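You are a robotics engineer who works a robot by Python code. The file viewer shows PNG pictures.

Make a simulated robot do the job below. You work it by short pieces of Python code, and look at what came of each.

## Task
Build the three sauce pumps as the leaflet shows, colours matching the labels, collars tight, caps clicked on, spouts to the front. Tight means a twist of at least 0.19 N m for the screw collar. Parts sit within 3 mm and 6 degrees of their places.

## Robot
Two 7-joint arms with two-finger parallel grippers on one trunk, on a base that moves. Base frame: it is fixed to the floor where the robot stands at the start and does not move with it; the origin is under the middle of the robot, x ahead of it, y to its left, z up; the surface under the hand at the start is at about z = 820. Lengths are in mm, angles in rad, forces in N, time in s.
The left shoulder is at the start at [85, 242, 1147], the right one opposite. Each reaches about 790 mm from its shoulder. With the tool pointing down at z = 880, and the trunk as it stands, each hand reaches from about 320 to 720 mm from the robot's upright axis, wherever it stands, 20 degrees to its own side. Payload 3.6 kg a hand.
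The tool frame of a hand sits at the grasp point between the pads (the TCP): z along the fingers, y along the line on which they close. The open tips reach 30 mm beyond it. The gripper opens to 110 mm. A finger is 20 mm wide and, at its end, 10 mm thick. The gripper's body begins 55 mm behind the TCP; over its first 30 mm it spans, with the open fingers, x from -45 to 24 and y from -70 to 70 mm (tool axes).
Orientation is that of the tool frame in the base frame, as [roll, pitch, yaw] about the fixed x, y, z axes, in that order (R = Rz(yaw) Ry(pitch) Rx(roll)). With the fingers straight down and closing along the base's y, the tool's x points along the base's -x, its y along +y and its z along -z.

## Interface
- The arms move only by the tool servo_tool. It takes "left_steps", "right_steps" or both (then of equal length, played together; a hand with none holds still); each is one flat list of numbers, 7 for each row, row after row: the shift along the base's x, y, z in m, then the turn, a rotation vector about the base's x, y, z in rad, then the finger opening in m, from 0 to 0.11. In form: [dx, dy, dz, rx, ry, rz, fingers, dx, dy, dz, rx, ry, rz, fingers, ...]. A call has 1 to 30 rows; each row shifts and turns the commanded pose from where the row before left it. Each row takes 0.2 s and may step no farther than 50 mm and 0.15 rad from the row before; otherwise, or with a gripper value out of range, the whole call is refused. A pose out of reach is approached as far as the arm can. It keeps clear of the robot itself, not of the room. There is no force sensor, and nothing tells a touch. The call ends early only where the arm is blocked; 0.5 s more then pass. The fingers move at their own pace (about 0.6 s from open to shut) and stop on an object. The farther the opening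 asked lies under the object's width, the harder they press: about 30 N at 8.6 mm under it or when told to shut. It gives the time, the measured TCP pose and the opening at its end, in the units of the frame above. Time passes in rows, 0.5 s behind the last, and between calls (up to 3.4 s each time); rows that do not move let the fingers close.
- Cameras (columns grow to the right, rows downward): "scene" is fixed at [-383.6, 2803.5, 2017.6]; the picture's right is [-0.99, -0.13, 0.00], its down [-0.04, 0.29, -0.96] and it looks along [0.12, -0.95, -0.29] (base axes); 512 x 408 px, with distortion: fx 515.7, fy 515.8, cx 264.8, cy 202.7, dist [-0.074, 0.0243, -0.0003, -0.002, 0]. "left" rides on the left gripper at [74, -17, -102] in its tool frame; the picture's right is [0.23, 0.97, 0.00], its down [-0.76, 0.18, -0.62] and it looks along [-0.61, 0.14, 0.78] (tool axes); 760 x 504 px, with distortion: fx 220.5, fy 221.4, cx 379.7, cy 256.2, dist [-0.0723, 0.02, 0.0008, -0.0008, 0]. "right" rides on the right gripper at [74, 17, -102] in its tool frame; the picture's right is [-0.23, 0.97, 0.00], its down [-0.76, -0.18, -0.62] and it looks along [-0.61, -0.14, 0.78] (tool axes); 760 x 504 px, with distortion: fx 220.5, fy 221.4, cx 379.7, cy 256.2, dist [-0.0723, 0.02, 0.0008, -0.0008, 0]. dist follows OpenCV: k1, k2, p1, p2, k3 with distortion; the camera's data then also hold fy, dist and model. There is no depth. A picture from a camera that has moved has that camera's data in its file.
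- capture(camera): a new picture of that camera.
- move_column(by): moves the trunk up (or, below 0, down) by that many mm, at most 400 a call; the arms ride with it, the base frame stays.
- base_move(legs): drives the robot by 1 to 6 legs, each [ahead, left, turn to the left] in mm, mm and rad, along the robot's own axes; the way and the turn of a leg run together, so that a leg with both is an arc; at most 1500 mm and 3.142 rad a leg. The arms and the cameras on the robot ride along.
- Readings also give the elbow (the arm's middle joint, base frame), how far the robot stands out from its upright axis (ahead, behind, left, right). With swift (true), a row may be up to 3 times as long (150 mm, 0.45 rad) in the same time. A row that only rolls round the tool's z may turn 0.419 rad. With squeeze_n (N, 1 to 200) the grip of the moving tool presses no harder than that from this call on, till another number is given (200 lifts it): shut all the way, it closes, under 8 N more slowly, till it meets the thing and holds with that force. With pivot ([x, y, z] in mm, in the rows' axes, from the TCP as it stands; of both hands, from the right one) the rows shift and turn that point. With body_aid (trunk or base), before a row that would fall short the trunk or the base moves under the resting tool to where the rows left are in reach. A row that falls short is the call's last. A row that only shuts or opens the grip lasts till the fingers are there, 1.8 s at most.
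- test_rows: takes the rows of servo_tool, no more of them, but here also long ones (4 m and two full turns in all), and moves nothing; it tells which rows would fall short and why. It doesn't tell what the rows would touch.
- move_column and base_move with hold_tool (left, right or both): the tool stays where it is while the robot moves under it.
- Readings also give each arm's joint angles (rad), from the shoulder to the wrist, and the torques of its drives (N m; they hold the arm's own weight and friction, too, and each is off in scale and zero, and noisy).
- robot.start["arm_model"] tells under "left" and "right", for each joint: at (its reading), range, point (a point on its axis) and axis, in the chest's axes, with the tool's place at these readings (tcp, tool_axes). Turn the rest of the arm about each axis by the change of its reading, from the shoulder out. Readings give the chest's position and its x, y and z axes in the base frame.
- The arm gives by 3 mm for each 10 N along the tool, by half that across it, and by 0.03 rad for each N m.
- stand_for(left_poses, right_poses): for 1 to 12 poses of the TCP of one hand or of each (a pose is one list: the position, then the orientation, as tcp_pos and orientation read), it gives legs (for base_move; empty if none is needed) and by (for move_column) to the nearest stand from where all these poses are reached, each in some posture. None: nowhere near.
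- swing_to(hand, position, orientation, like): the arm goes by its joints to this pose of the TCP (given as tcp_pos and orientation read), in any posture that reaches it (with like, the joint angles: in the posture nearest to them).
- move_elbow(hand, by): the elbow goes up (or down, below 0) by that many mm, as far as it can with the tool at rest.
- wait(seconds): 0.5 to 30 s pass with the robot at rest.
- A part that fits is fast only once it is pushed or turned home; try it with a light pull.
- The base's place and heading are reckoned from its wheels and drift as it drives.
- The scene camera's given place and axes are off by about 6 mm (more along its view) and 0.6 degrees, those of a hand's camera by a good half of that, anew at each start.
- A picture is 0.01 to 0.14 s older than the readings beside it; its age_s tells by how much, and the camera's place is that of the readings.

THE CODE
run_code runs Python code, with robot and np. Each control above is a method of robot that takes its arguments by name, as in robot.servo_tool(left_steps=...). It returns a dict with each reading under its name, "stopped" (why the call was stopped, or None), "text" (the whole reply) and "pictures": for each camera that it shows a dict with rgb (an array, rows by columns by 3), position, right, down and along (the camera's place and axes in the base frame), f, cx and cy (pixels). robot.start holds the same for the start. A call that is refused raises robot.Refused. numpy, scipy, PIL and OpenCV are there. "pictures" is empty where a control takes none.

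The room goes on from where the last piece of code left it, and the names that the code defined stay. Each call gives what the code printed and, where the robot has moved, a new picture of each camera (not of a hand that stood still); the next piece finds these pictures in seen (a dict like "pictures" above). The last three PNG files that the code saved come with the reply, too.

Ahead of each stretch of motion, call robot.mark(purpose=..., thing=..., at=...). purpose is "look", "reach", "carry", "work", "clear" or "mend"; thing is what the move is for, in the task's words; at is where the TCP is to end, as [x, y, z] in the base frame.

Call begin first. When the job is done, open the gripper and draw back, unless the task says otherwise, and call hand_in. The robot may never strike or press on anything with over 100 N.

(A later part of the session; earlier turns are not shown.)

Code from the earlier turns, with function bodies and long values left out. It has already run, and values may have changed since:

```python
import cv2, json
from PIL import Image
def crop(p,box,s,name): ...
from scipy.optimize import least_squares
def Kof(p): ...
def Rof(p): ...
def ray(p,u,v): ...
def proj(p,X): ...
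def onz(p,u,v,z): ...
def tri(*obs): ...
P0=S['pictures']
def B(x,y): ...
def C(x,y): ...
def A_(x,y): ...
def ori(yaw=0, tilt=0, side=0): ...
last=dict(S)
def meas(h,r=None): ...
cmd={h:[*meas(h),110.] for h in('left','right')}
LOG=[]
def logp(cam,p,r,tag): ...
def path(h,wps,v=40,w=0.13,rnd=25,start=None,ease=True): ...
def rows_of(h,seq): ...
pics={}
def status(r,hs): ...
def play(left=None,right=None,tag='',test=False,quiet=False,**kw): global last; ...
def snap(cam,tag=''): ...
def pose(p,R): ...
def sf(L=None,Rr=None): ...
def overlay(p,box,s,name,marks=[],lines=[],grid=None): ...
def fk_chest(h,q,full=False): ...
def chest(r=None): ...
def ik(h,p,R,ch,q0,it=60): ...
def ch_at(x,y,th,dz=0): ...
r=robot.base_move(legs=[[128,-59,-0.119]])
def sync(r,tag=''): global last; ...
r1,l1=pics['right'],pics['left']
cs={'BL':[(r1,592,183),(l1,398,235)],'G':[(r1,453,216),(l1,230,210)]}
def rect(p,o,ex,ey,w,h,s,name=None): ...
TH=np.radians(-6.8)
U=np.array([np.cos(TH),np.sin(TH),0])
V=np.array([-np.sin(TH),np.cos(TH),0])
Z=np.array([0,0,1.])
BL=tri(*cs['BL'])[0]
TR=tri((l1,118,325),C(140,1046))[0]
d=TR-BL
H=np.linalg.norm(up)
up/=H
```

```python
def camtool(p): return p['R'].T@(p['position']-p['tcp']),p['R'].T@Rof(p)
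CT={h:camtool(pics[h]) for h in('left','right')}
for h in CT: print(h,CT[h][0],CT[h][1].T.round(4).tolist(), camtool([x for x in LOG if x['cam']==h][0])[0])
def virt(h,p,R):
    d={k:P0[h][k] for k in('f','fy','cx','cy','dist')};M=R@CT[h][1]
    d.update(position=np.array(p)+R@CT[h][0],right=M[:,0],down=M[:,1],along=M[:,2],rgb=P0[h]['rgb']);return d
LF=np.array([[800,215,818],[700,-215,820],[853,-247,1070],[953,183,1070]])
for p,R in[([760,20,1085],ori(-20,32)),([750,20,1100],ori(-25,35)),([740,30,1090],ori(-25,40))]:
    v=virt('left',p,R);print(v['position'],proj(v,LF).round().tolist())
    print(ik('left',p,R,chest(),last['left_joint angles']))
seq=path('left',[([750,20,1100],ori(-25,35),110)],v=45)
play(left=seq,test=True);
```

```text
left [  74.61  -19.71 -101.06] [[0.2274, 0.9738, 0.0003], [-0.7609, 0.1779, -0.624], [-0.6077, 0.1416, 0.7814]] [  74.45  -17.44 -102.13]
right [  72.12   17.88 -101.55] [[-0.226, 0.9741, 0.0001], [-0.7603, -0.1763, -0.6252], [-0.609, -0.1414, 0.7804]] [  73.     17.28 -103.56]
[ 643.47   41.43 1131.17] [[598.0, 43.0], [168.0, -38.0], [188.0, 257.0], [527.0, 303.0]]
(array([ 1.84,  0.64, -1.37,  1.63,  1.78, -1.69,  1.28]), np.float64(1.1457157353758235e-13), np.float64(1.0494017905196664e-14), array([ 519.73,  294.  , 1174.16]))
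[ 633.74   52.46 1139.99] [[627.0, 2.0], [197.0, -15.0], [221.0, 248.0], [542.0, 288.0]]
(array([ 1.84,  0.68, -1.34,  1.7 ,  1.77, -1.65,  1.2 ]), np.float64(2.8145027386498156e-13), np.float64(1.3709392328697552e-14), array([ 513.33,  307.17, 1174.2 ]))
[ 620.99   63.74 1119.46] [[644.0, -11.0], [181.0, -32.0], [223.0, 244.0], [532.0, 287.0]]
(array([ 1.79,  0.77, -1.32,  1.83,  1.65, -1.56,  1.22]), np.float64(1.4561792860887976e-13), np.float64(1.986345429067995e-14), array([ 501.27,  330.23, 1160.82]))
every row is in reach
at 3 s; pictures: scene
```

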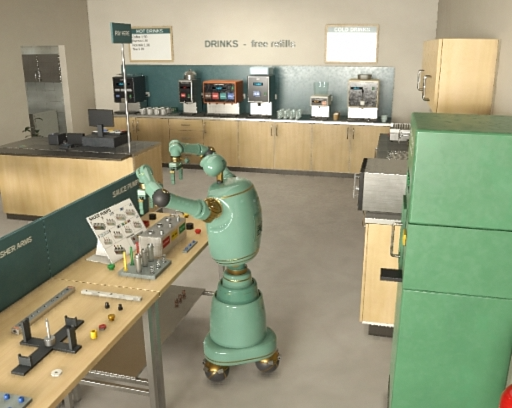

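```python
p,R=[730,15,1100],ori(-27,31)
v=virt('left',p,R);print(v['position'],proj(v,LF).round().tolist())
robot.mark(purpose='look',thing='leaflet',at=p)
r=play(left=path('left',[(p,R,110)],v=45),tag='leaflet')
print(r['pictures'].keys(), r['chest position'])
l2=pics['left'] if 'left' in r['pictures'] else snap('left','leaflet')
Image.fromarray(l2['rgb'][0:330,130:680][::-1,::-1]).resize((1650,990),Image.LANCZOS).save('a.png')
```

```text
[ 617.69   50.1  1148.2 ] [[598.0, 45.0], [231.0, 43.0], [239.0, 265.0], [547.0, 297.0]]
 t=4.3 left tcp [ 728.    12.6 1097.8] err [-2.  -2.4 -2.2] rot [0.21 0.02 0.03] gap 109.8 j [ 1.95  0.68 -1.47  1.72  1.89 -1.62  1.2 ] tq [15.15 -0.49  7.5  -1.92 -0.33  0.42  0.08]
dict_keys([]) [188.1, -73.6, 1149.3]
at 4 s; pictures: scene, left, a.png
```

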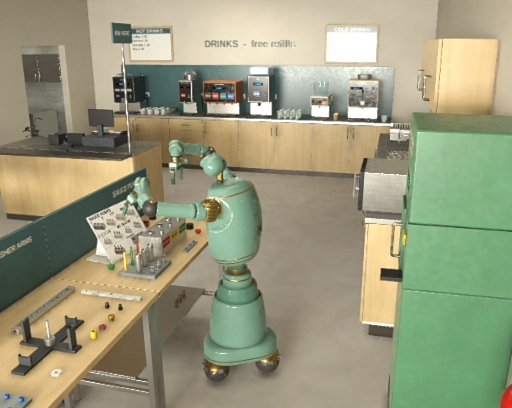

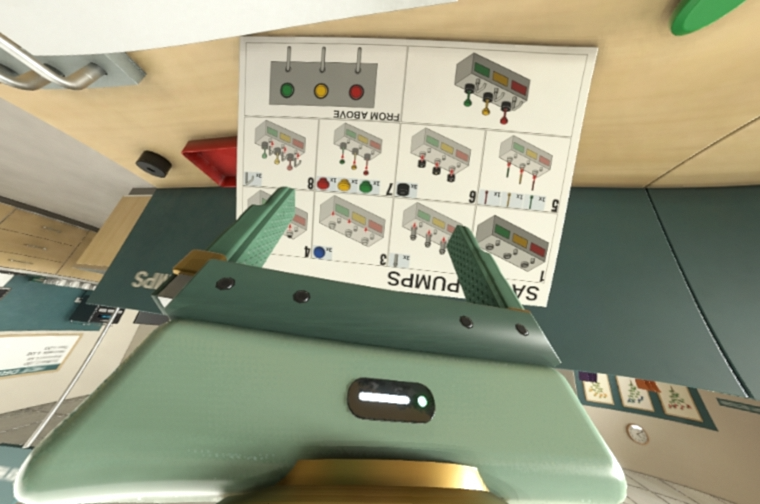

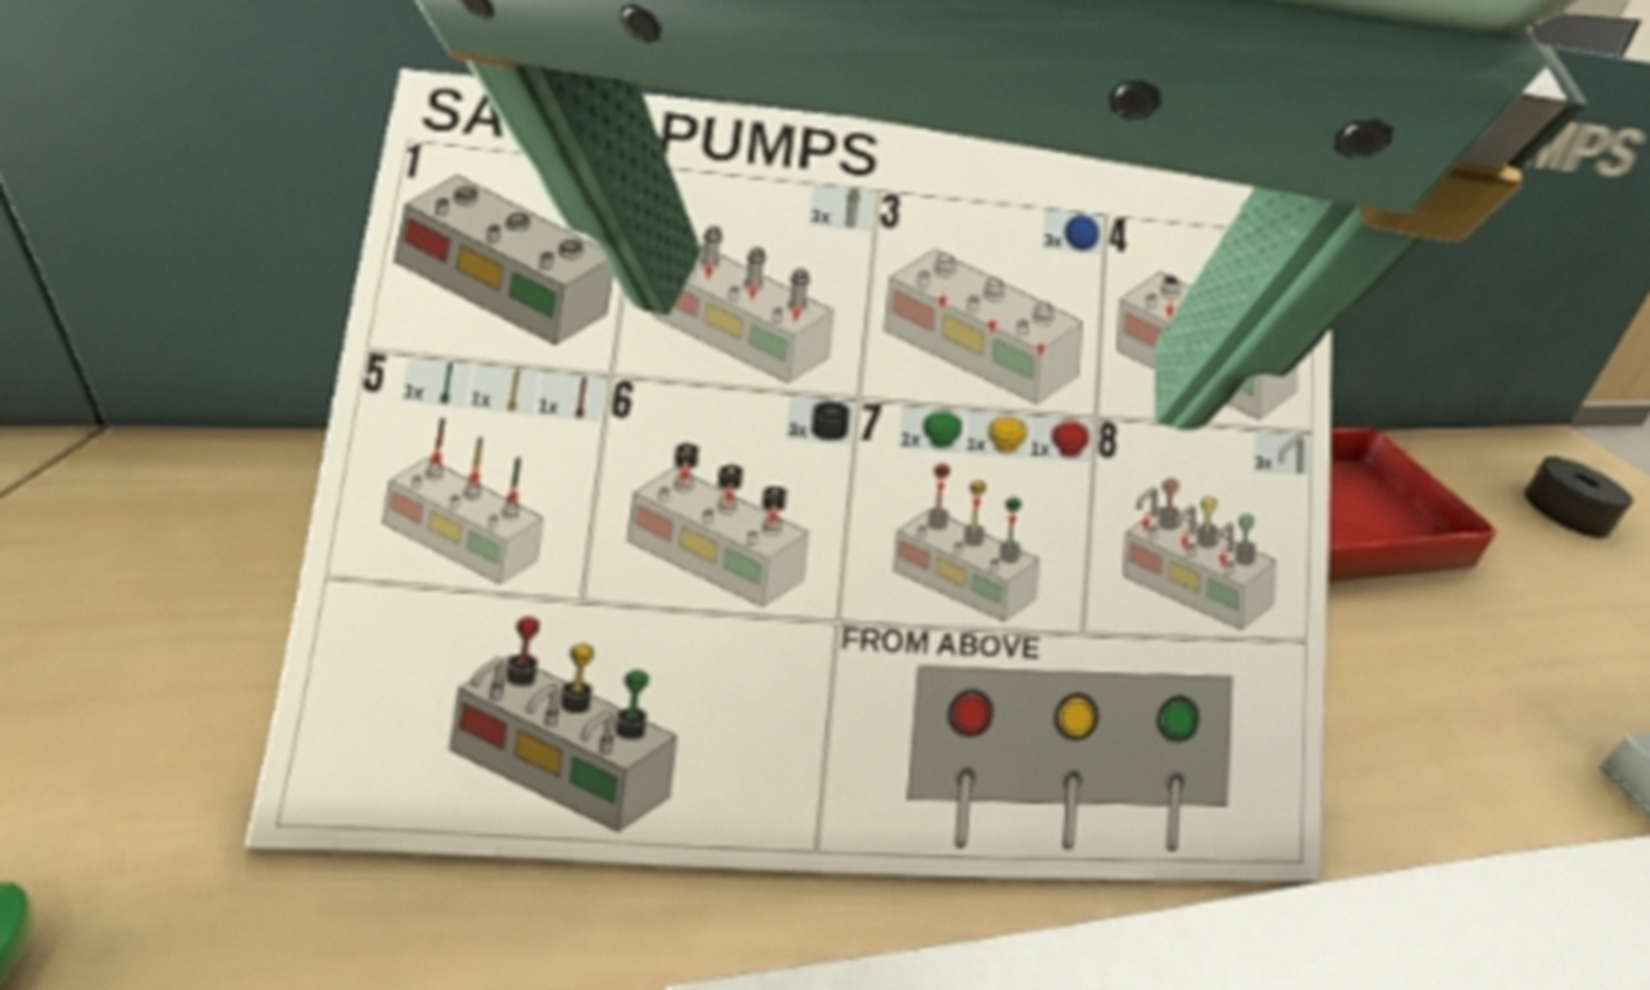

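```python
def snapavg(cam,tag='',n=4):
    ims=[]
    for i in range(n):
        p=robot.capture(camera=cam)['pictures'][cam];ims.append(p['rgb'].astype(float))
    p=dict(p);p['rgb']=np.round(np.mean(ims,0)).astype(np.uint8)
    pics[cam]=logp(cam,p,last,tag);pics[cam]['cmd']=[np.array(x) for x in cmd[cam]];pics[cam]['q']=last[cam+'_joint angles'];pics[cam]['chest']=chest();return pics[cam]
l2=snapavg('left','leaflet',6)
print(robot.capture(camera='left')['text'])
def sharp(im,s=1.2,a=1.0):
    f=im.astype(np.float32);return np.clip(f+a*(f-cv2.GaussianBlur(f,(0,0),s)),0,255).astype(np.uint8)
im=sharp(l2['rgb'])
Image.fromarray(im[110:275,385:570][::-1,::-1]).resize((185*8,165*8),Image.BICUBIC).save('a.png')
Image.fromarray(im[110:275,235:410][::-1,::-1]).resize((175*8,165*8),Image.BICUBIC).save('b.png')
Image.fromarray(im[35:135,260:550][::-1,::-1]).resize((290*6,100*6),Image.BICUBIC).save('c.png')
print(camtool(l2)[0])
```

```text
taken
[  73.49  -18.69 -100.88]
at 4 s; pictures: a.png, b.png, c.png
```

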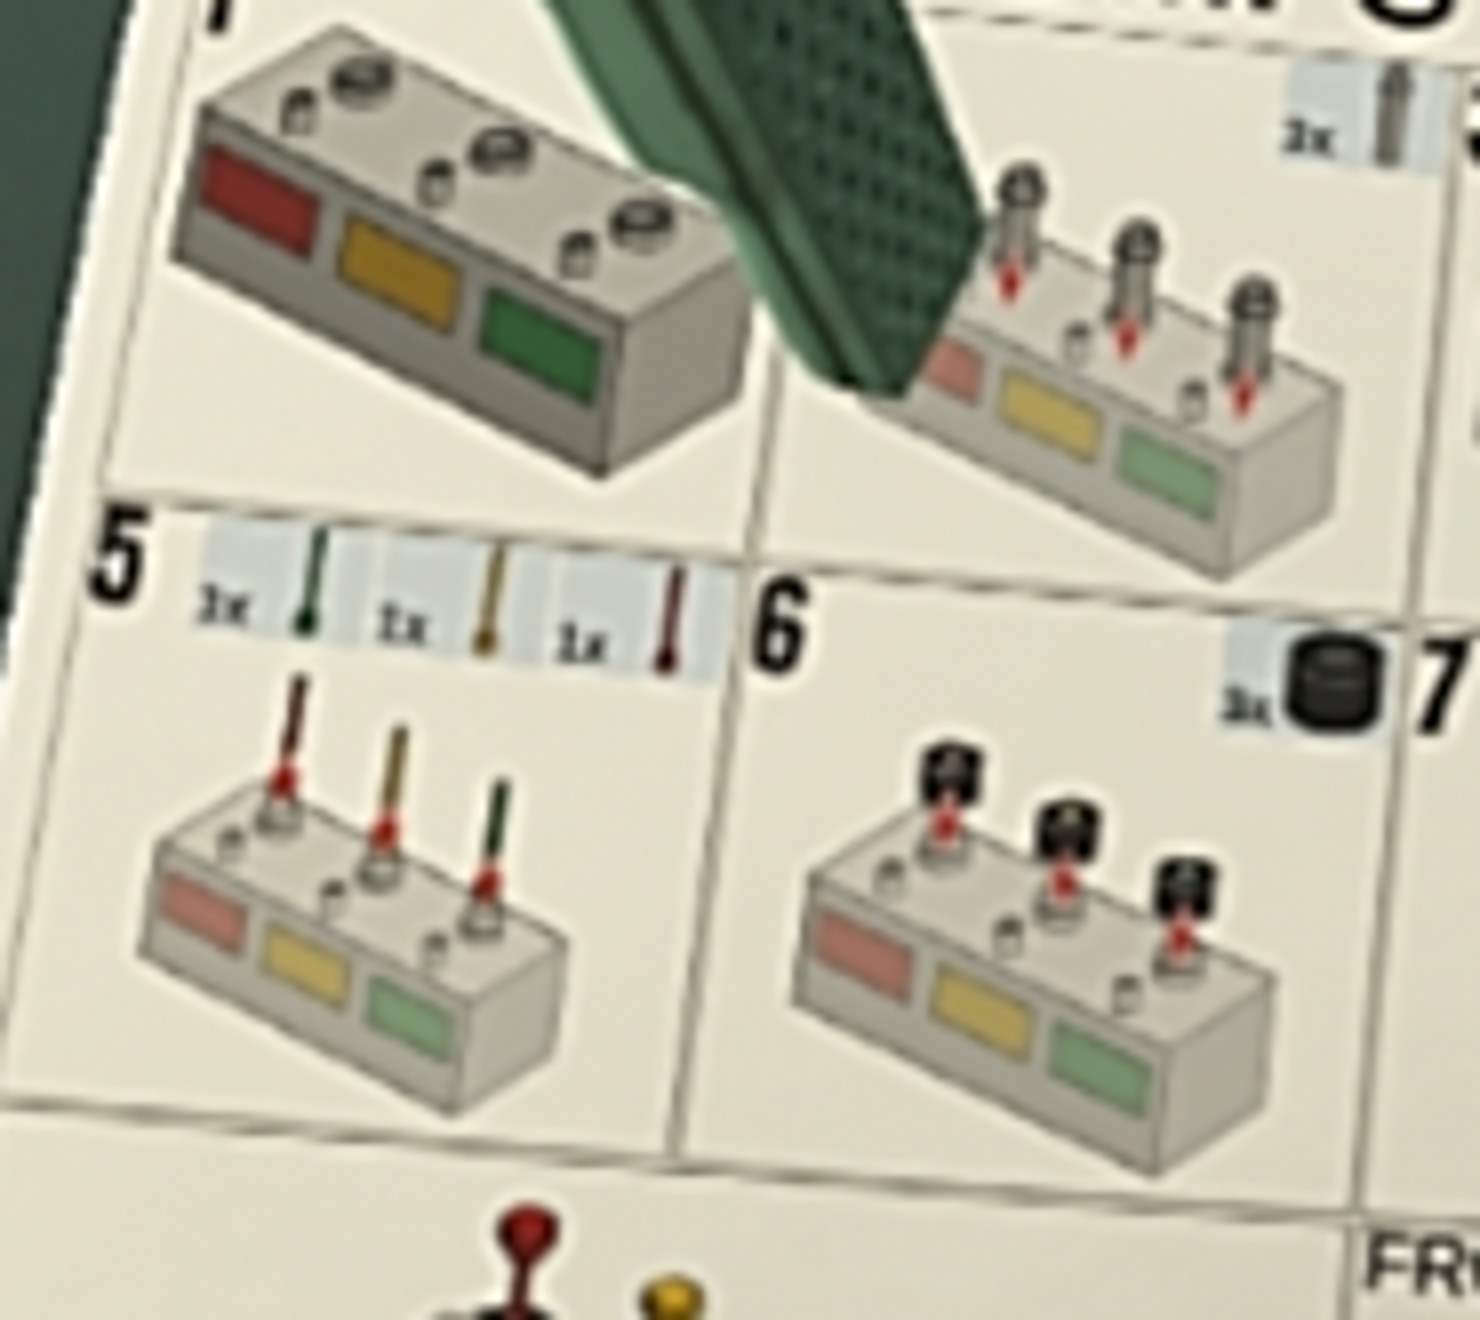

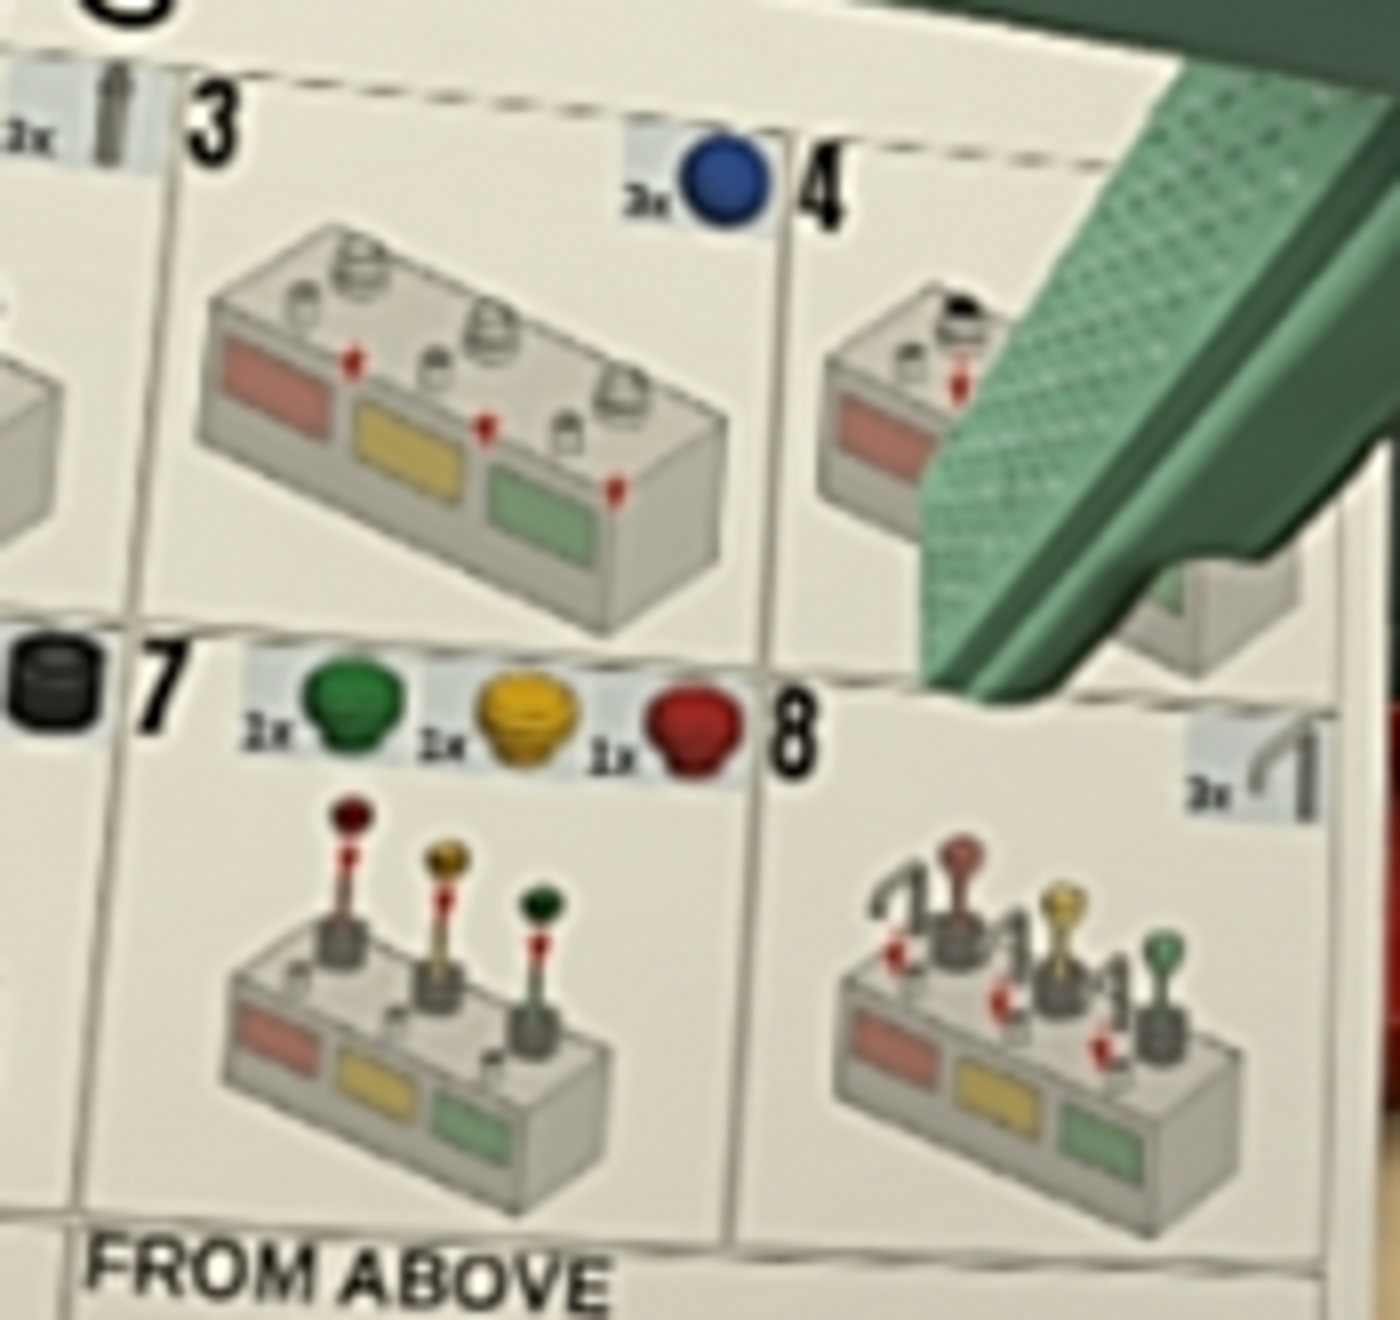

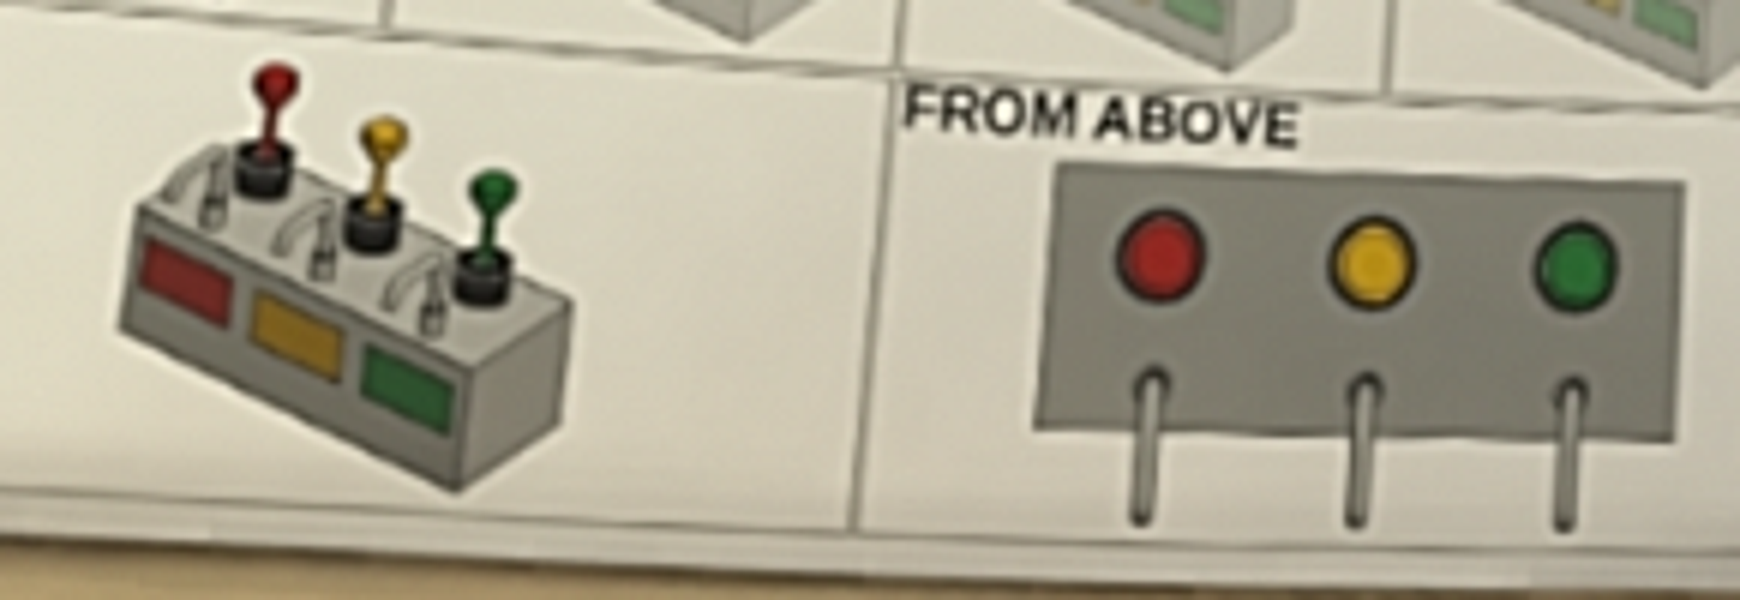

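```python
D7=ori(-6.8)
L=path('left',[([577,178,1025],D7,64)],v=40)
Rr=path('right',[([450,-410,1090],D7,70)],v=40)
play(left=L,right=Rr,test=True)
robot.mark(purpose='reach',thing='pump barrel',at=[577,178,1025])
r=play(left=L,right=Rr)
l3=snapavg('left','pre barrel1');r3=snapavg('right','standby')
print(camtool(l3)[0],camtool(r3)[0],r['chest position'])
```

```text
every row is in reach
 t=6.1 left tcp [ 577.3  177.8 1023.6] err [ 0.3 -0.2 -1.4] rot [-0.05 -0.11  0.06] gap 64.0 j [ 2.09  1.14 -1.73  2.11  2.41 -1.99  1.61] tq [11.35 -2.89  5.94 -2.47  0.14  0.14  0.15]
 t=6.1 right tcp [ 448.8 -411.7 1090.2] err [-1.2 -1.7  0.2] rot [ 0.14 -0.07  0.18] gap 70.1 j [ 2.42  1.24 -1.82  2.23 -1.92  2.16 -2.9 ] tq [ 6.53 -3.69  6.22 -2.68  0.02  0.22 -0.17]
[  74.4   -18.04 -102.44] [  71.47   18.43 -101.02] [188.2, -73.4, 1149.3]
at 6 s; pictures: scene, right, left
```

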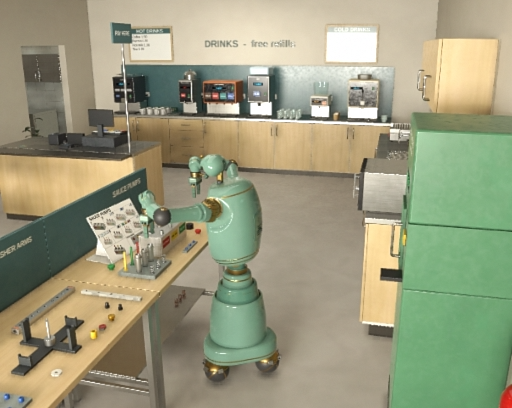

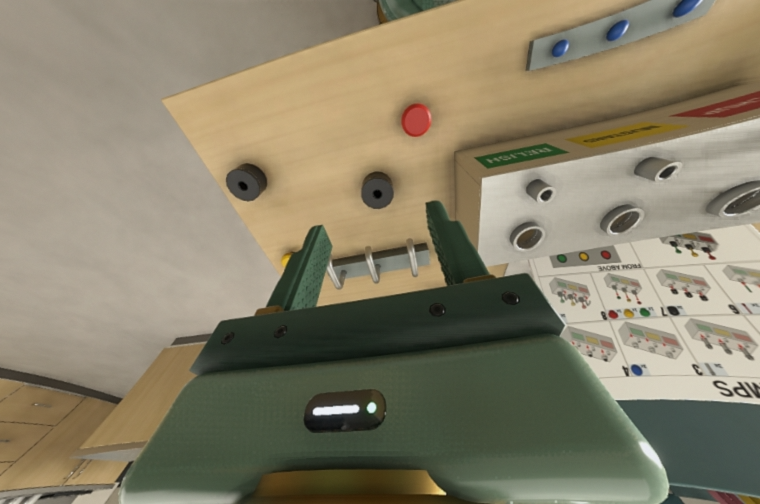

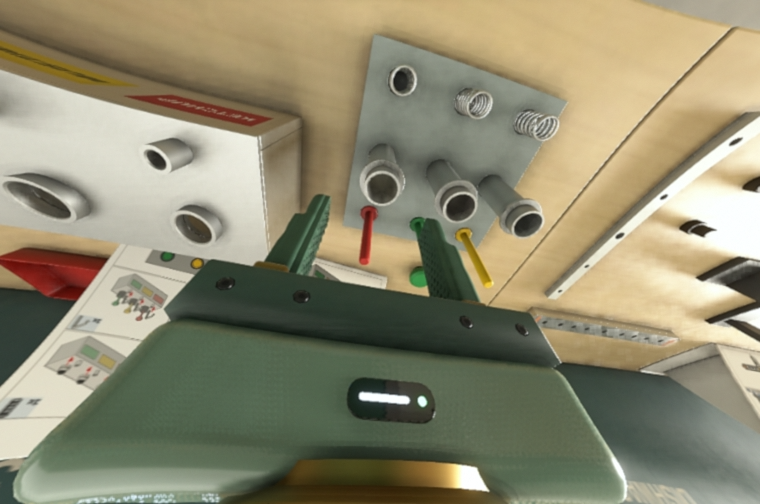

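```python
def zoom(p,box,s,name=None,step=10,lines=[],marks=[],gamma=1):
    src=p['rgb'] if gamma==1 else (255*(p['rgb']/255.)**gamma).astype(np.uint8)
    box=[int(b) for b in box]
    M=np.array([[s,0,(-box[0]+.5)*s-.5],[0,s,(-box[1]+.5)*s-.5]],float)
    im=cv2.warpAffine(src,M,(int((box[2]-box[0])*s),int((box[3]-box[1])*s)),flags=cv2.INTER_CUBIC)
    def T(X): return ((proj(p,X)-box[:2]+.5)*s-.5)
    for X in marks:
        for q in T(X): cv2.drawMarker(im,(int(round(q[0])),int(round(q[1]))),(255,0,255),cv2.MARKER_CROSS,11,1)
    for X in lines:
        for q in T(X):
            if abs(q).max()<1e4: cv2.circle(im,(int(round(q[0]*16)),int(round(q[1]*16))),16,(255,0,255),-1,cv2.LINE_AA,4)
    if step:
        for u in range((box[0]//step+1)*step,box[2],step):
            x=int((u-box[0]+.5)*s);cv2.line(im,(x,0),(x,8),(0,0,255),1);cv2.putText(im,str(u),(x-12,20),0,0.4,(0,0,255),1,cv2.LINE_AA)
        for v in range((box[1]//step+1)*step,box[3],step):
            y=int((v-box[1]+.5)*s);cv2.line(im,(0,y),(8,y),(0,0,255),1);cv2.putText(im,str(v),(10,y+4),0,0.4,(0,0,255),1,cv2.LINE_AA)
    if name: Image.fromarray(im).save(name)
    return im
zoom(l3,(340,50,570,300),6,'a.png');zoom(l3,(0,110,240,260),6,'b.png');zoom(r3,(490,140,760,270),6,'c.png');
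```

```text
at 6 s; pictures: a.png, b.png, c.png
```

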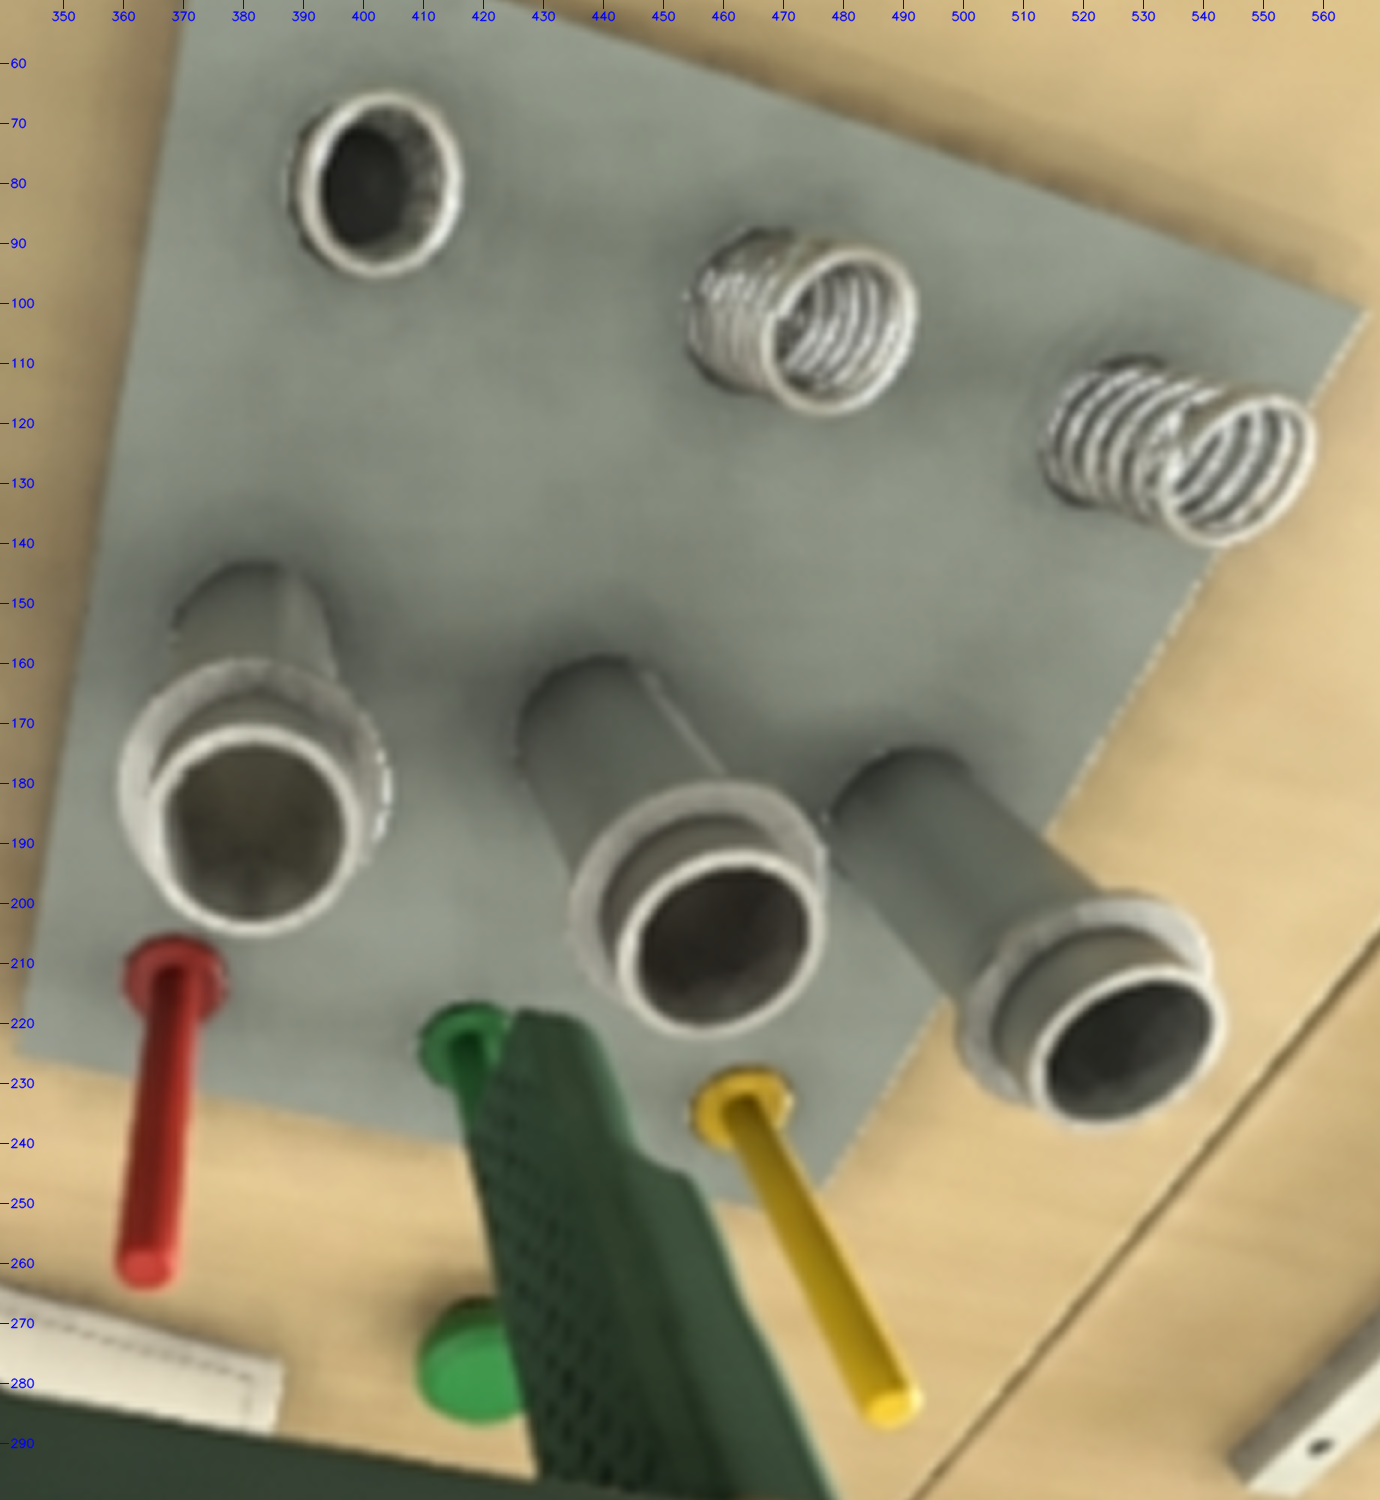

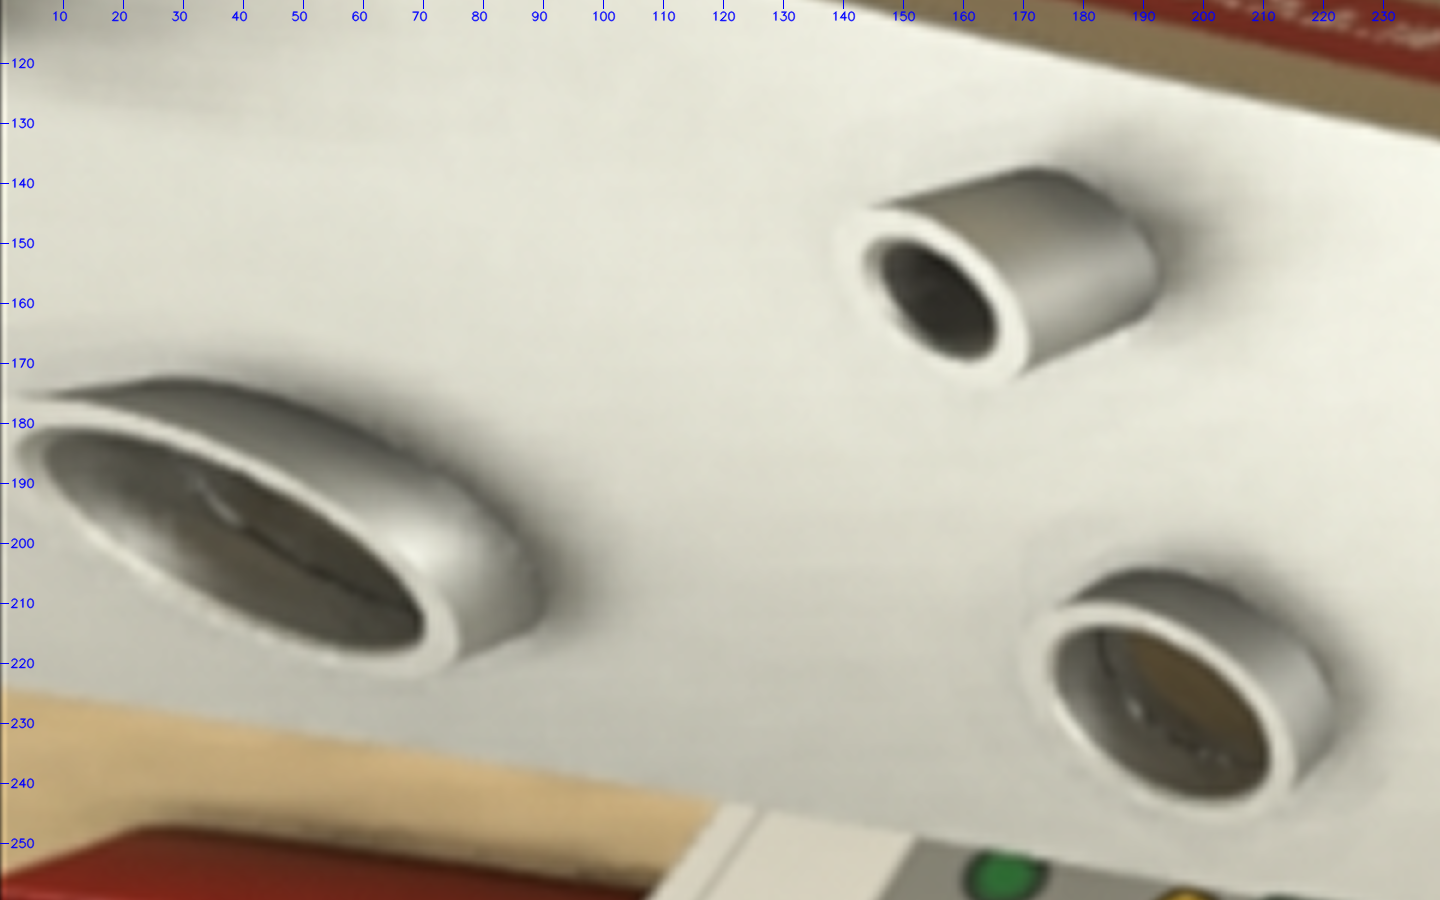

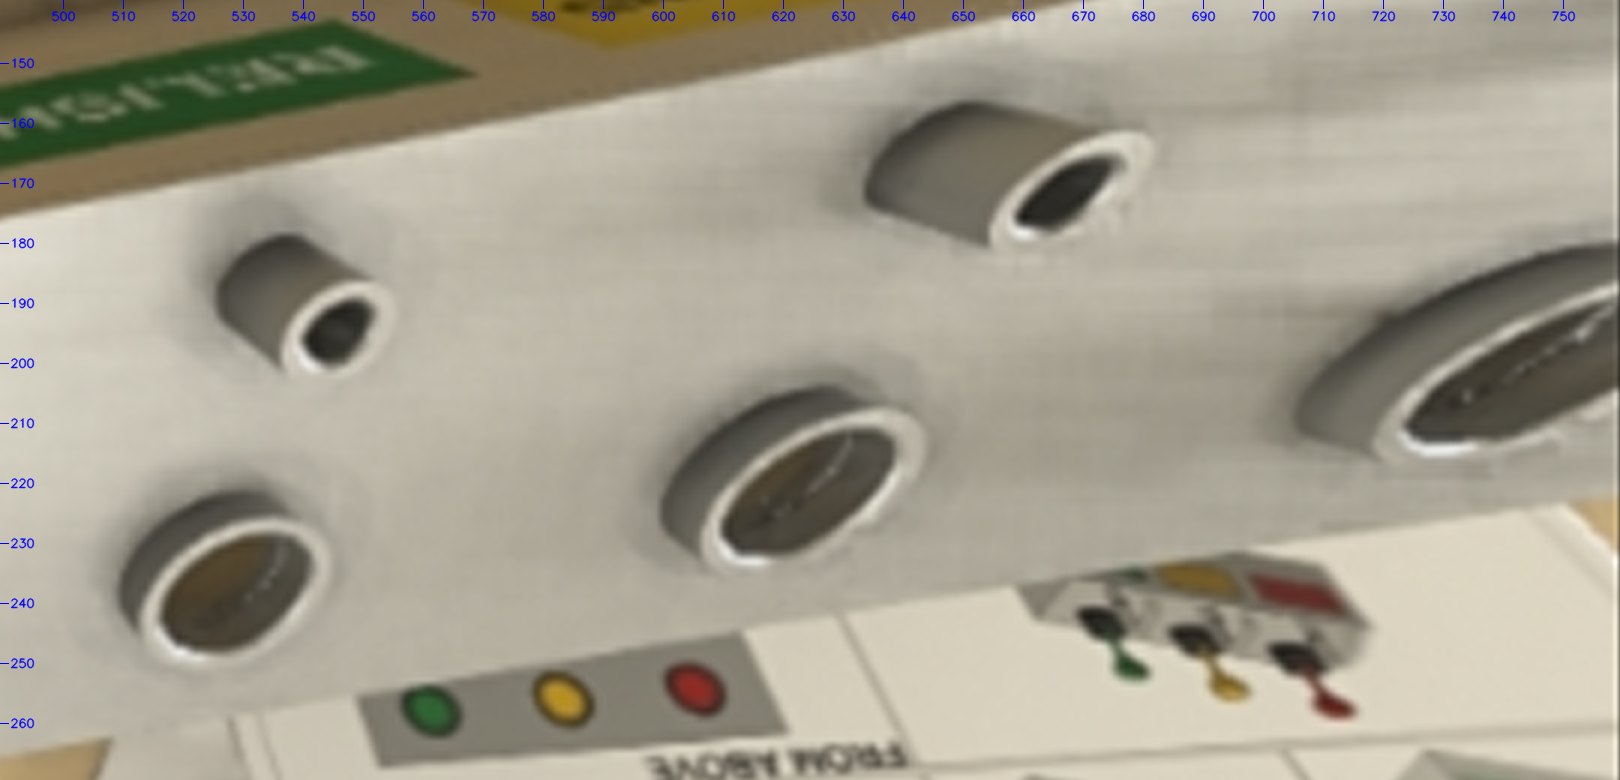

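```python
from scipy.ndimage import map_coordinates, gaussian_filter
def gray(p,mode='g'):
    key='_'+mode
    if key not in p:
        f=p['rgb'].astype(float)
        if mode=='g': g=f.mean(2)
        elif mode=='r': g=f[...,0]-f[...,1]
        elif mode=='b': g=f[...,2]-f[...,0]
        elif mode=='gr': g=f[...,1]-f[...,0]
        elif mode=='y': g=(f[...,0]+f[...,1])/2-f[...,2]
        p[key]=gaussian_filter(g,0.4)
    return p[key]
def samp(p,X,mode='g'):
    X=np.asarray(X,float);uv=proj(p,X.reshape(-1,3))
    return map_coordinates(gray(p,mode),[uv[:,1],uv[:,0]],order=3 if len(uv)<20000 else 1,mode='nearest').reshape(X.shape[:-1])
def circ(c,r,n=60,a0=0,a1=360):
    a=np.radians(np.linspace(a0,a1,n,endpoint=(a1-a0)<360));return np.array(c,float)+r*np.stack([np.cos(a),np.sin(a),0*a],1)
def fitcirc(p,c,r,pol=1,search=8,mode='g',arc=(0,360),fixr=False,w=2.0,ridge=False):
    """pol=+1: brighter outside. horizontal circle at height c[2]. returns centre, r, rms"""
    c=np.array(c,float);n=48;dirs=circ([0,0,0],1,n,*arc)
    if search:
        g=np.arange(-search,search+.1,0.7);off=np.stack(np.meshgrid(g,g,[0]),-1).reshape(-1,3)
        X=c+off[:,None,:]
        if ridge: sc_=pol*(2*samp(p,X+dirs*r,mode)-samp(p,X+dirs*(r-2),mode)-samp(p,X+dirs*(r+2),mode))
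        else: sc_=pol*(samp(p,X+dirs*(r+1.),mode)-samp(p,X+dirs*(r-1.2),mode))
        c=c+off[np.argmax((np.sign(sc_)*np.sqrt(abs(sc_))).mean(1))]
    for it in range(3):
        t=np.arange(-w-.3,w+.31,0.1);prof=samp(p,c+dirs[:,None,:]*(r+t)[None,:,None],mode)
        gr=pol*(prof[:,3:-3] if ridge else prof[:,6:]-prof[:,:-6]);tt=t[3:-3];k=gr.argmax(1);st=gr.max(1)-(gr.min(1) if ridge else 0)
        E=c[:2]+dirs[:,:2]*(r+tt[k])[:,None]
        uv=proj(p,np.c_[E,np.full(n,c[2])])
        ok=(k>0)&(k<len(tt)-1)&(st>0.2*np.median(st))&(uv[:,0]>1)&(uv[:,0]<758)&(uv[:,1]>1)&(uv[:,1]<502)
        if ok.sum()<8: return c,r,9.
        f=lambda x:np.linalg.norm(E[ok]-x[:2],axis=1)-(r if fixr else x[2])
        s=least_squares(f,[c[0],c[1],r],loss='soft_l1',f_scale=0.25);c[:2]=s.x[:2]
        if not fixr: r=s.x[2]
    return c,r,float(np.sqrt(np.mean(s.fun**2)))
r0,l0=[x for x in LOG if x['tag']=='start' and x['cam']=='right'][0],[x for x in LOG if x['tag']=='start' and x['cam']=='left'][0]
LM={'pR':[625,0,947],'pM':[612,-125,947],'pG':[598,-249,947],'sR':[558,9,960],'sM':[544,-115,960],'sG':[530,-239,960],
'b1':[577,178,932],'b2':[584,254,932],'b3':[593,329,932],'k1':[412,-161,827],'k2':[420,-100,827],'k3':[427,-40,827],
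'n1':[496,189,873],'n2':[505,264,873],'n3':[514,340,873],'qR':[657,169,940],'qG':[666,244,940],'qY':[675,319,940]}
RAD={'p':17.5,'s':7,'b':14,'k':8,'n':11,'q':5}
views={'r0':r0,'l0':l0,'r1':r1,'l1':l1,'r3':r3,'l3':l3}
vis={'r0':'pM pG sM sG b1 b2 b3 k1 k2 k3','l0':'pM pG sR sM b1 b2 b3 k1 k2 k3 n1 n2','r1':'pR pM pG sR sM sG b1 k1 k2 k3','l1':'pR pM pG sR sM b1 b2 b3 n1 n2 n3','r3':'pM pG sM sG k1 k2','l3':'pR pM sR b1 b2 b3 n1 n2 n3'}
OBS=[];tiles=[]
def fitlm(p,n,c=None,search=8):
    c=LM[n] if c is None else c;t=n[0]
    if t=='k': return fitcirc(p,c,RAD[t],-1,search,'b',w=3)
    if t=='n': return fitcirc(p,c,RAD[t],1,search,ridge=True,w=1.5)
    return fitcirc(p,c,RAD[t],1,search)
def tile(p,c,r,txt,size=200,half=None):
    half=half or max(r*1.7,14);s=size/(2*half)
    im=rect(p,np.array(c)+[half,half,0],[0,-1,0],[-1,0,0],2*half+1e-6,2*half+1e-6,s)[:size,:size].copy()
    for a in np.linspace(0,6.283,24,endpoint=False): cv2.circle(im,(int(round(size/2+r*s*np.cos(a))),int(round(size/2+r*s*np.sin(a)))),1,(255,0,255),-1)
    cv2.putText(im,txt,(2,14),0,0.45,(0,0,255),1,cv2.LINE_AA);return im
def sheet(tiles,name,cols=8):
    t=list(tiles)+[np.zeros_like(tiles[0])]*(-len(tiles)%cols)
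    Image.fromarray(np.vstack([np.hstack(t[i:i+cols]) for i in range(0,len(t),cols)])).save(name)
for vn,p in views.items():
    for n in vis[vn].split():
        c,r,e=fitlm(p,n);print(vn,n,c,round(r,2),round(e,2));OBS.append([vn,n,proj(p,c)[0],e]);tiles.append(tile(p,c,r,vn+' '+n,160))
sheet(tiles,'a.png',10)
```

```text
r0 pM [ 619.11 -124.42  947.  ] 16.56 0.41
r0 pG [ 604.12 -250.6   947.  ] 16.8 0.5
r0 sM [ 548.76 -115.94  960.  ] 6.2 0.28
r0 sG [ 533.86 -241.54  960.  ] 6.31 0.27
r0 b1 [581.31 182.28 932.  ] 13.26 0.24
r0 b2 [590.61 258.18 932.  ] 13.43 0.48
r0 b3 [599.58 333.52 932.  ] 13.33 0.48
r0 k1 [ 415.98 -161.19  827.  ] 7.33 0.29
r0 k2 [ 423.4  -100.33  827.  ] 7.55 0.28
r0 k3 [430.84 -39.92 827.  ] 7.46 0.3
l0 pM [ 610.16 -122.86  947.  ] 16.25 0.57
l0 pG [ 594.67 -244.8   947.  ] 15.77 0.65
l0 sR [556.82   9.58 960.  ] 6.19 0.46
l0 sM [ 540.93 -113.23  960.  ] 6.14 0.41
l0 b1 [575.52 177.81 932.  ] 12.94 0.37
l0 b2 [585.27 253.33 932.  ] 12.87 0.23
l0 b3 [595.29 329.13 932.  ] 13.1 0.33
l0 k1 [ 409.57 -159.57  827.  ] 8.47 1.21
l0 k2 [417.2  -99.85 827.  ] 8.12 1.04
l0 k3 [424.78 -40.01 827.  ] 8.01 0.79
l0 n1 [494.91 188.64 873.  ] 10.71 0.52
l0 n2 [504.47 264.22 873.  ] 10.78 0.39
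r1 pR [634.68   1.24 947.  ] 16.7 0.38
r1 pM [ 619.58 -124.01  947.  ] 16.71 0.33
r1 pG [ 604.51 -249.77  947.  ] 16.95 0.36
r1 sR [564.62   9.66 960.  ] 6.57 0.39
r1 sM [ 549.25 -115.74  960.  ] 6.7 0.18
r1 sG [ 533.88 -240.81  960.  ] 6.64 0.28
r1 b1 [581.2  183.27 932.  ] 13.74 0.28
r1 k1 [ 416.22 -160.29  827.  ] 7.67 0.2
r1 k2 [423.71 -99.67 827.  ] 7.55 0.33
r1 k3 [431.02 -39.4  827.  ] 7.77 0.41
l1 pR [627.28  -1.02 947.  ] 16.64 0.37
l1 pM [ 611.36 -125.88  947.  ] 16.75 0.49
l1 pG [ 595.24 -250.04  947.  ] 16.91 0.57
l1 sR [557.32   7.94 960.  ] 6.69 0.39
l1 sM [ 541.56 -116.46  960.  ] 6.59 0.57
l1 b1 [574.3  178.96 932.  ] 13.57 0.17
l1 b2 [583.91 254.95 932.  ] 13.52 0.17
l1 b3 [593.51 331.34 932.  ] 13.53 0.16
l1 n1 [493.32 189.61 873.  ] 10.88 0.19
l1 n2 [502.82 265.77 873.  ] 10.92 0.4
l1 n3 [512.57 342.31 873.  ] 10.76 0.43
r3 pM [ 617.86 -123.7   947.  ] 16.19 0.38
r3 pG [ 602.55 -248.08  947.  ] 16.45 0.44
r3 sM [ 548.2  -114.93  960.  ] 6.27 0.66
r3 sG [ 532.92 -239.33  960.  ] 6.37 0.47
r3 k1 [ 415.56 -156.5   827.  ] 8.29 0.69
r3 k2 [422.86 -96.32 827.  ] 8.25 0.96
l3 pR [629.76  -1.68 947.  ] 16.47 0.39
l3 pM [ 614.   -125.94  947.  ] 16.43 0.8
l3 sR [560.09   6.33 960.  ] 6.99 0.76
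l3 b1 [577.52 178.84 932.  ] 14.03 0.2
l3 b2 [587.37 256.28 932.  ] 14.08 0.14
l3 b3 [597.27 334.24 932.  ] 14.13 0.11
l3 n1 [494.85 189.75 873.  ] 10.94 0.15
l3 n2 [504.45 267.14 873.  ] 10.99 0.4
l3 n3 [514.18 345.23 873.  ] 10.97 0.46
at 6 s; pictures: a.png
```

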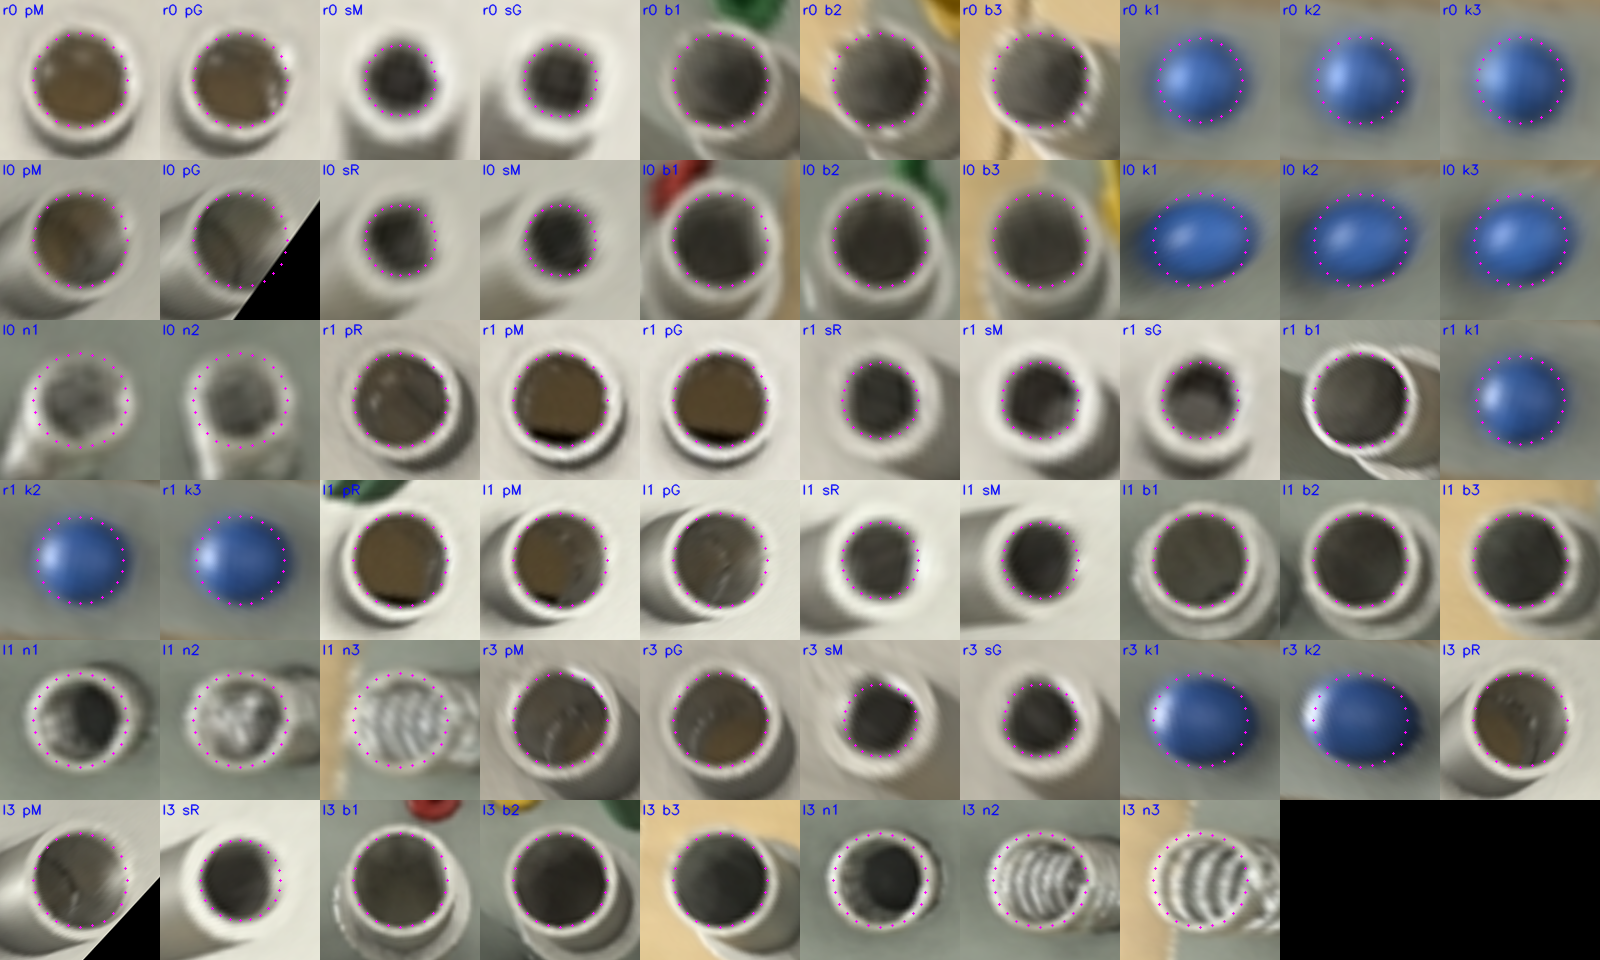

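```python
def fingers(p,xw=10,z=30):
    g=p['gap']/2;out=[]
    for sy in(-1,1):
        out+= [[x,sy*g,z] for x in np.linspace(-xw,xw,5)]+[[xw,sy*g,zz] for zz in np.arange(-30,z,5)]+[[-xw,sy*g,zz] for zz in np.arange(-30,z,5)]+[[xw,sy*(g+10),z]]
    Rc=Rof(p);Rt=Rc@CT[p['cam']][1].T;t=p['position']-Rt@np.array([74,-17 if p['cam']=='left' else 17,-102])
    return t+np.array(out)@Rt.T
a=zoom(l1,(225,175,315,275),8,lines=[fingers(l1)]);b=zoom(l1,(430,215,520,315),8,lines=[fingers(l1)])
c=zoom(l3,(260,185,350,285),8,lines=[fingers(l3)]);d=zoom(l3,(400,205,490,305),8,lines=[fingers(l3)])
Image.fromarray(np.vstack([np.hstack([a,b]),np.hstack([c,d])])).save('a.png')
a=zoom(r1,(240,220,330,320),8,lines=[fingers(r1)]);b=zoom(r1,(440,185,530,285),8,lines=[fingers(r1)])
c=zoom(r3,(265,215,355,315),8,lines=[fingers(r3)]);d=zoom(r3,(410,190,500,290),8,lines=[fingers(r3)])
Image.fromarray(np.vstack([np.hstack([a,b]),np.hstack([c,d])])).save('b.png')
```

```text
at 6 s; pictures: a.png, b.png
```

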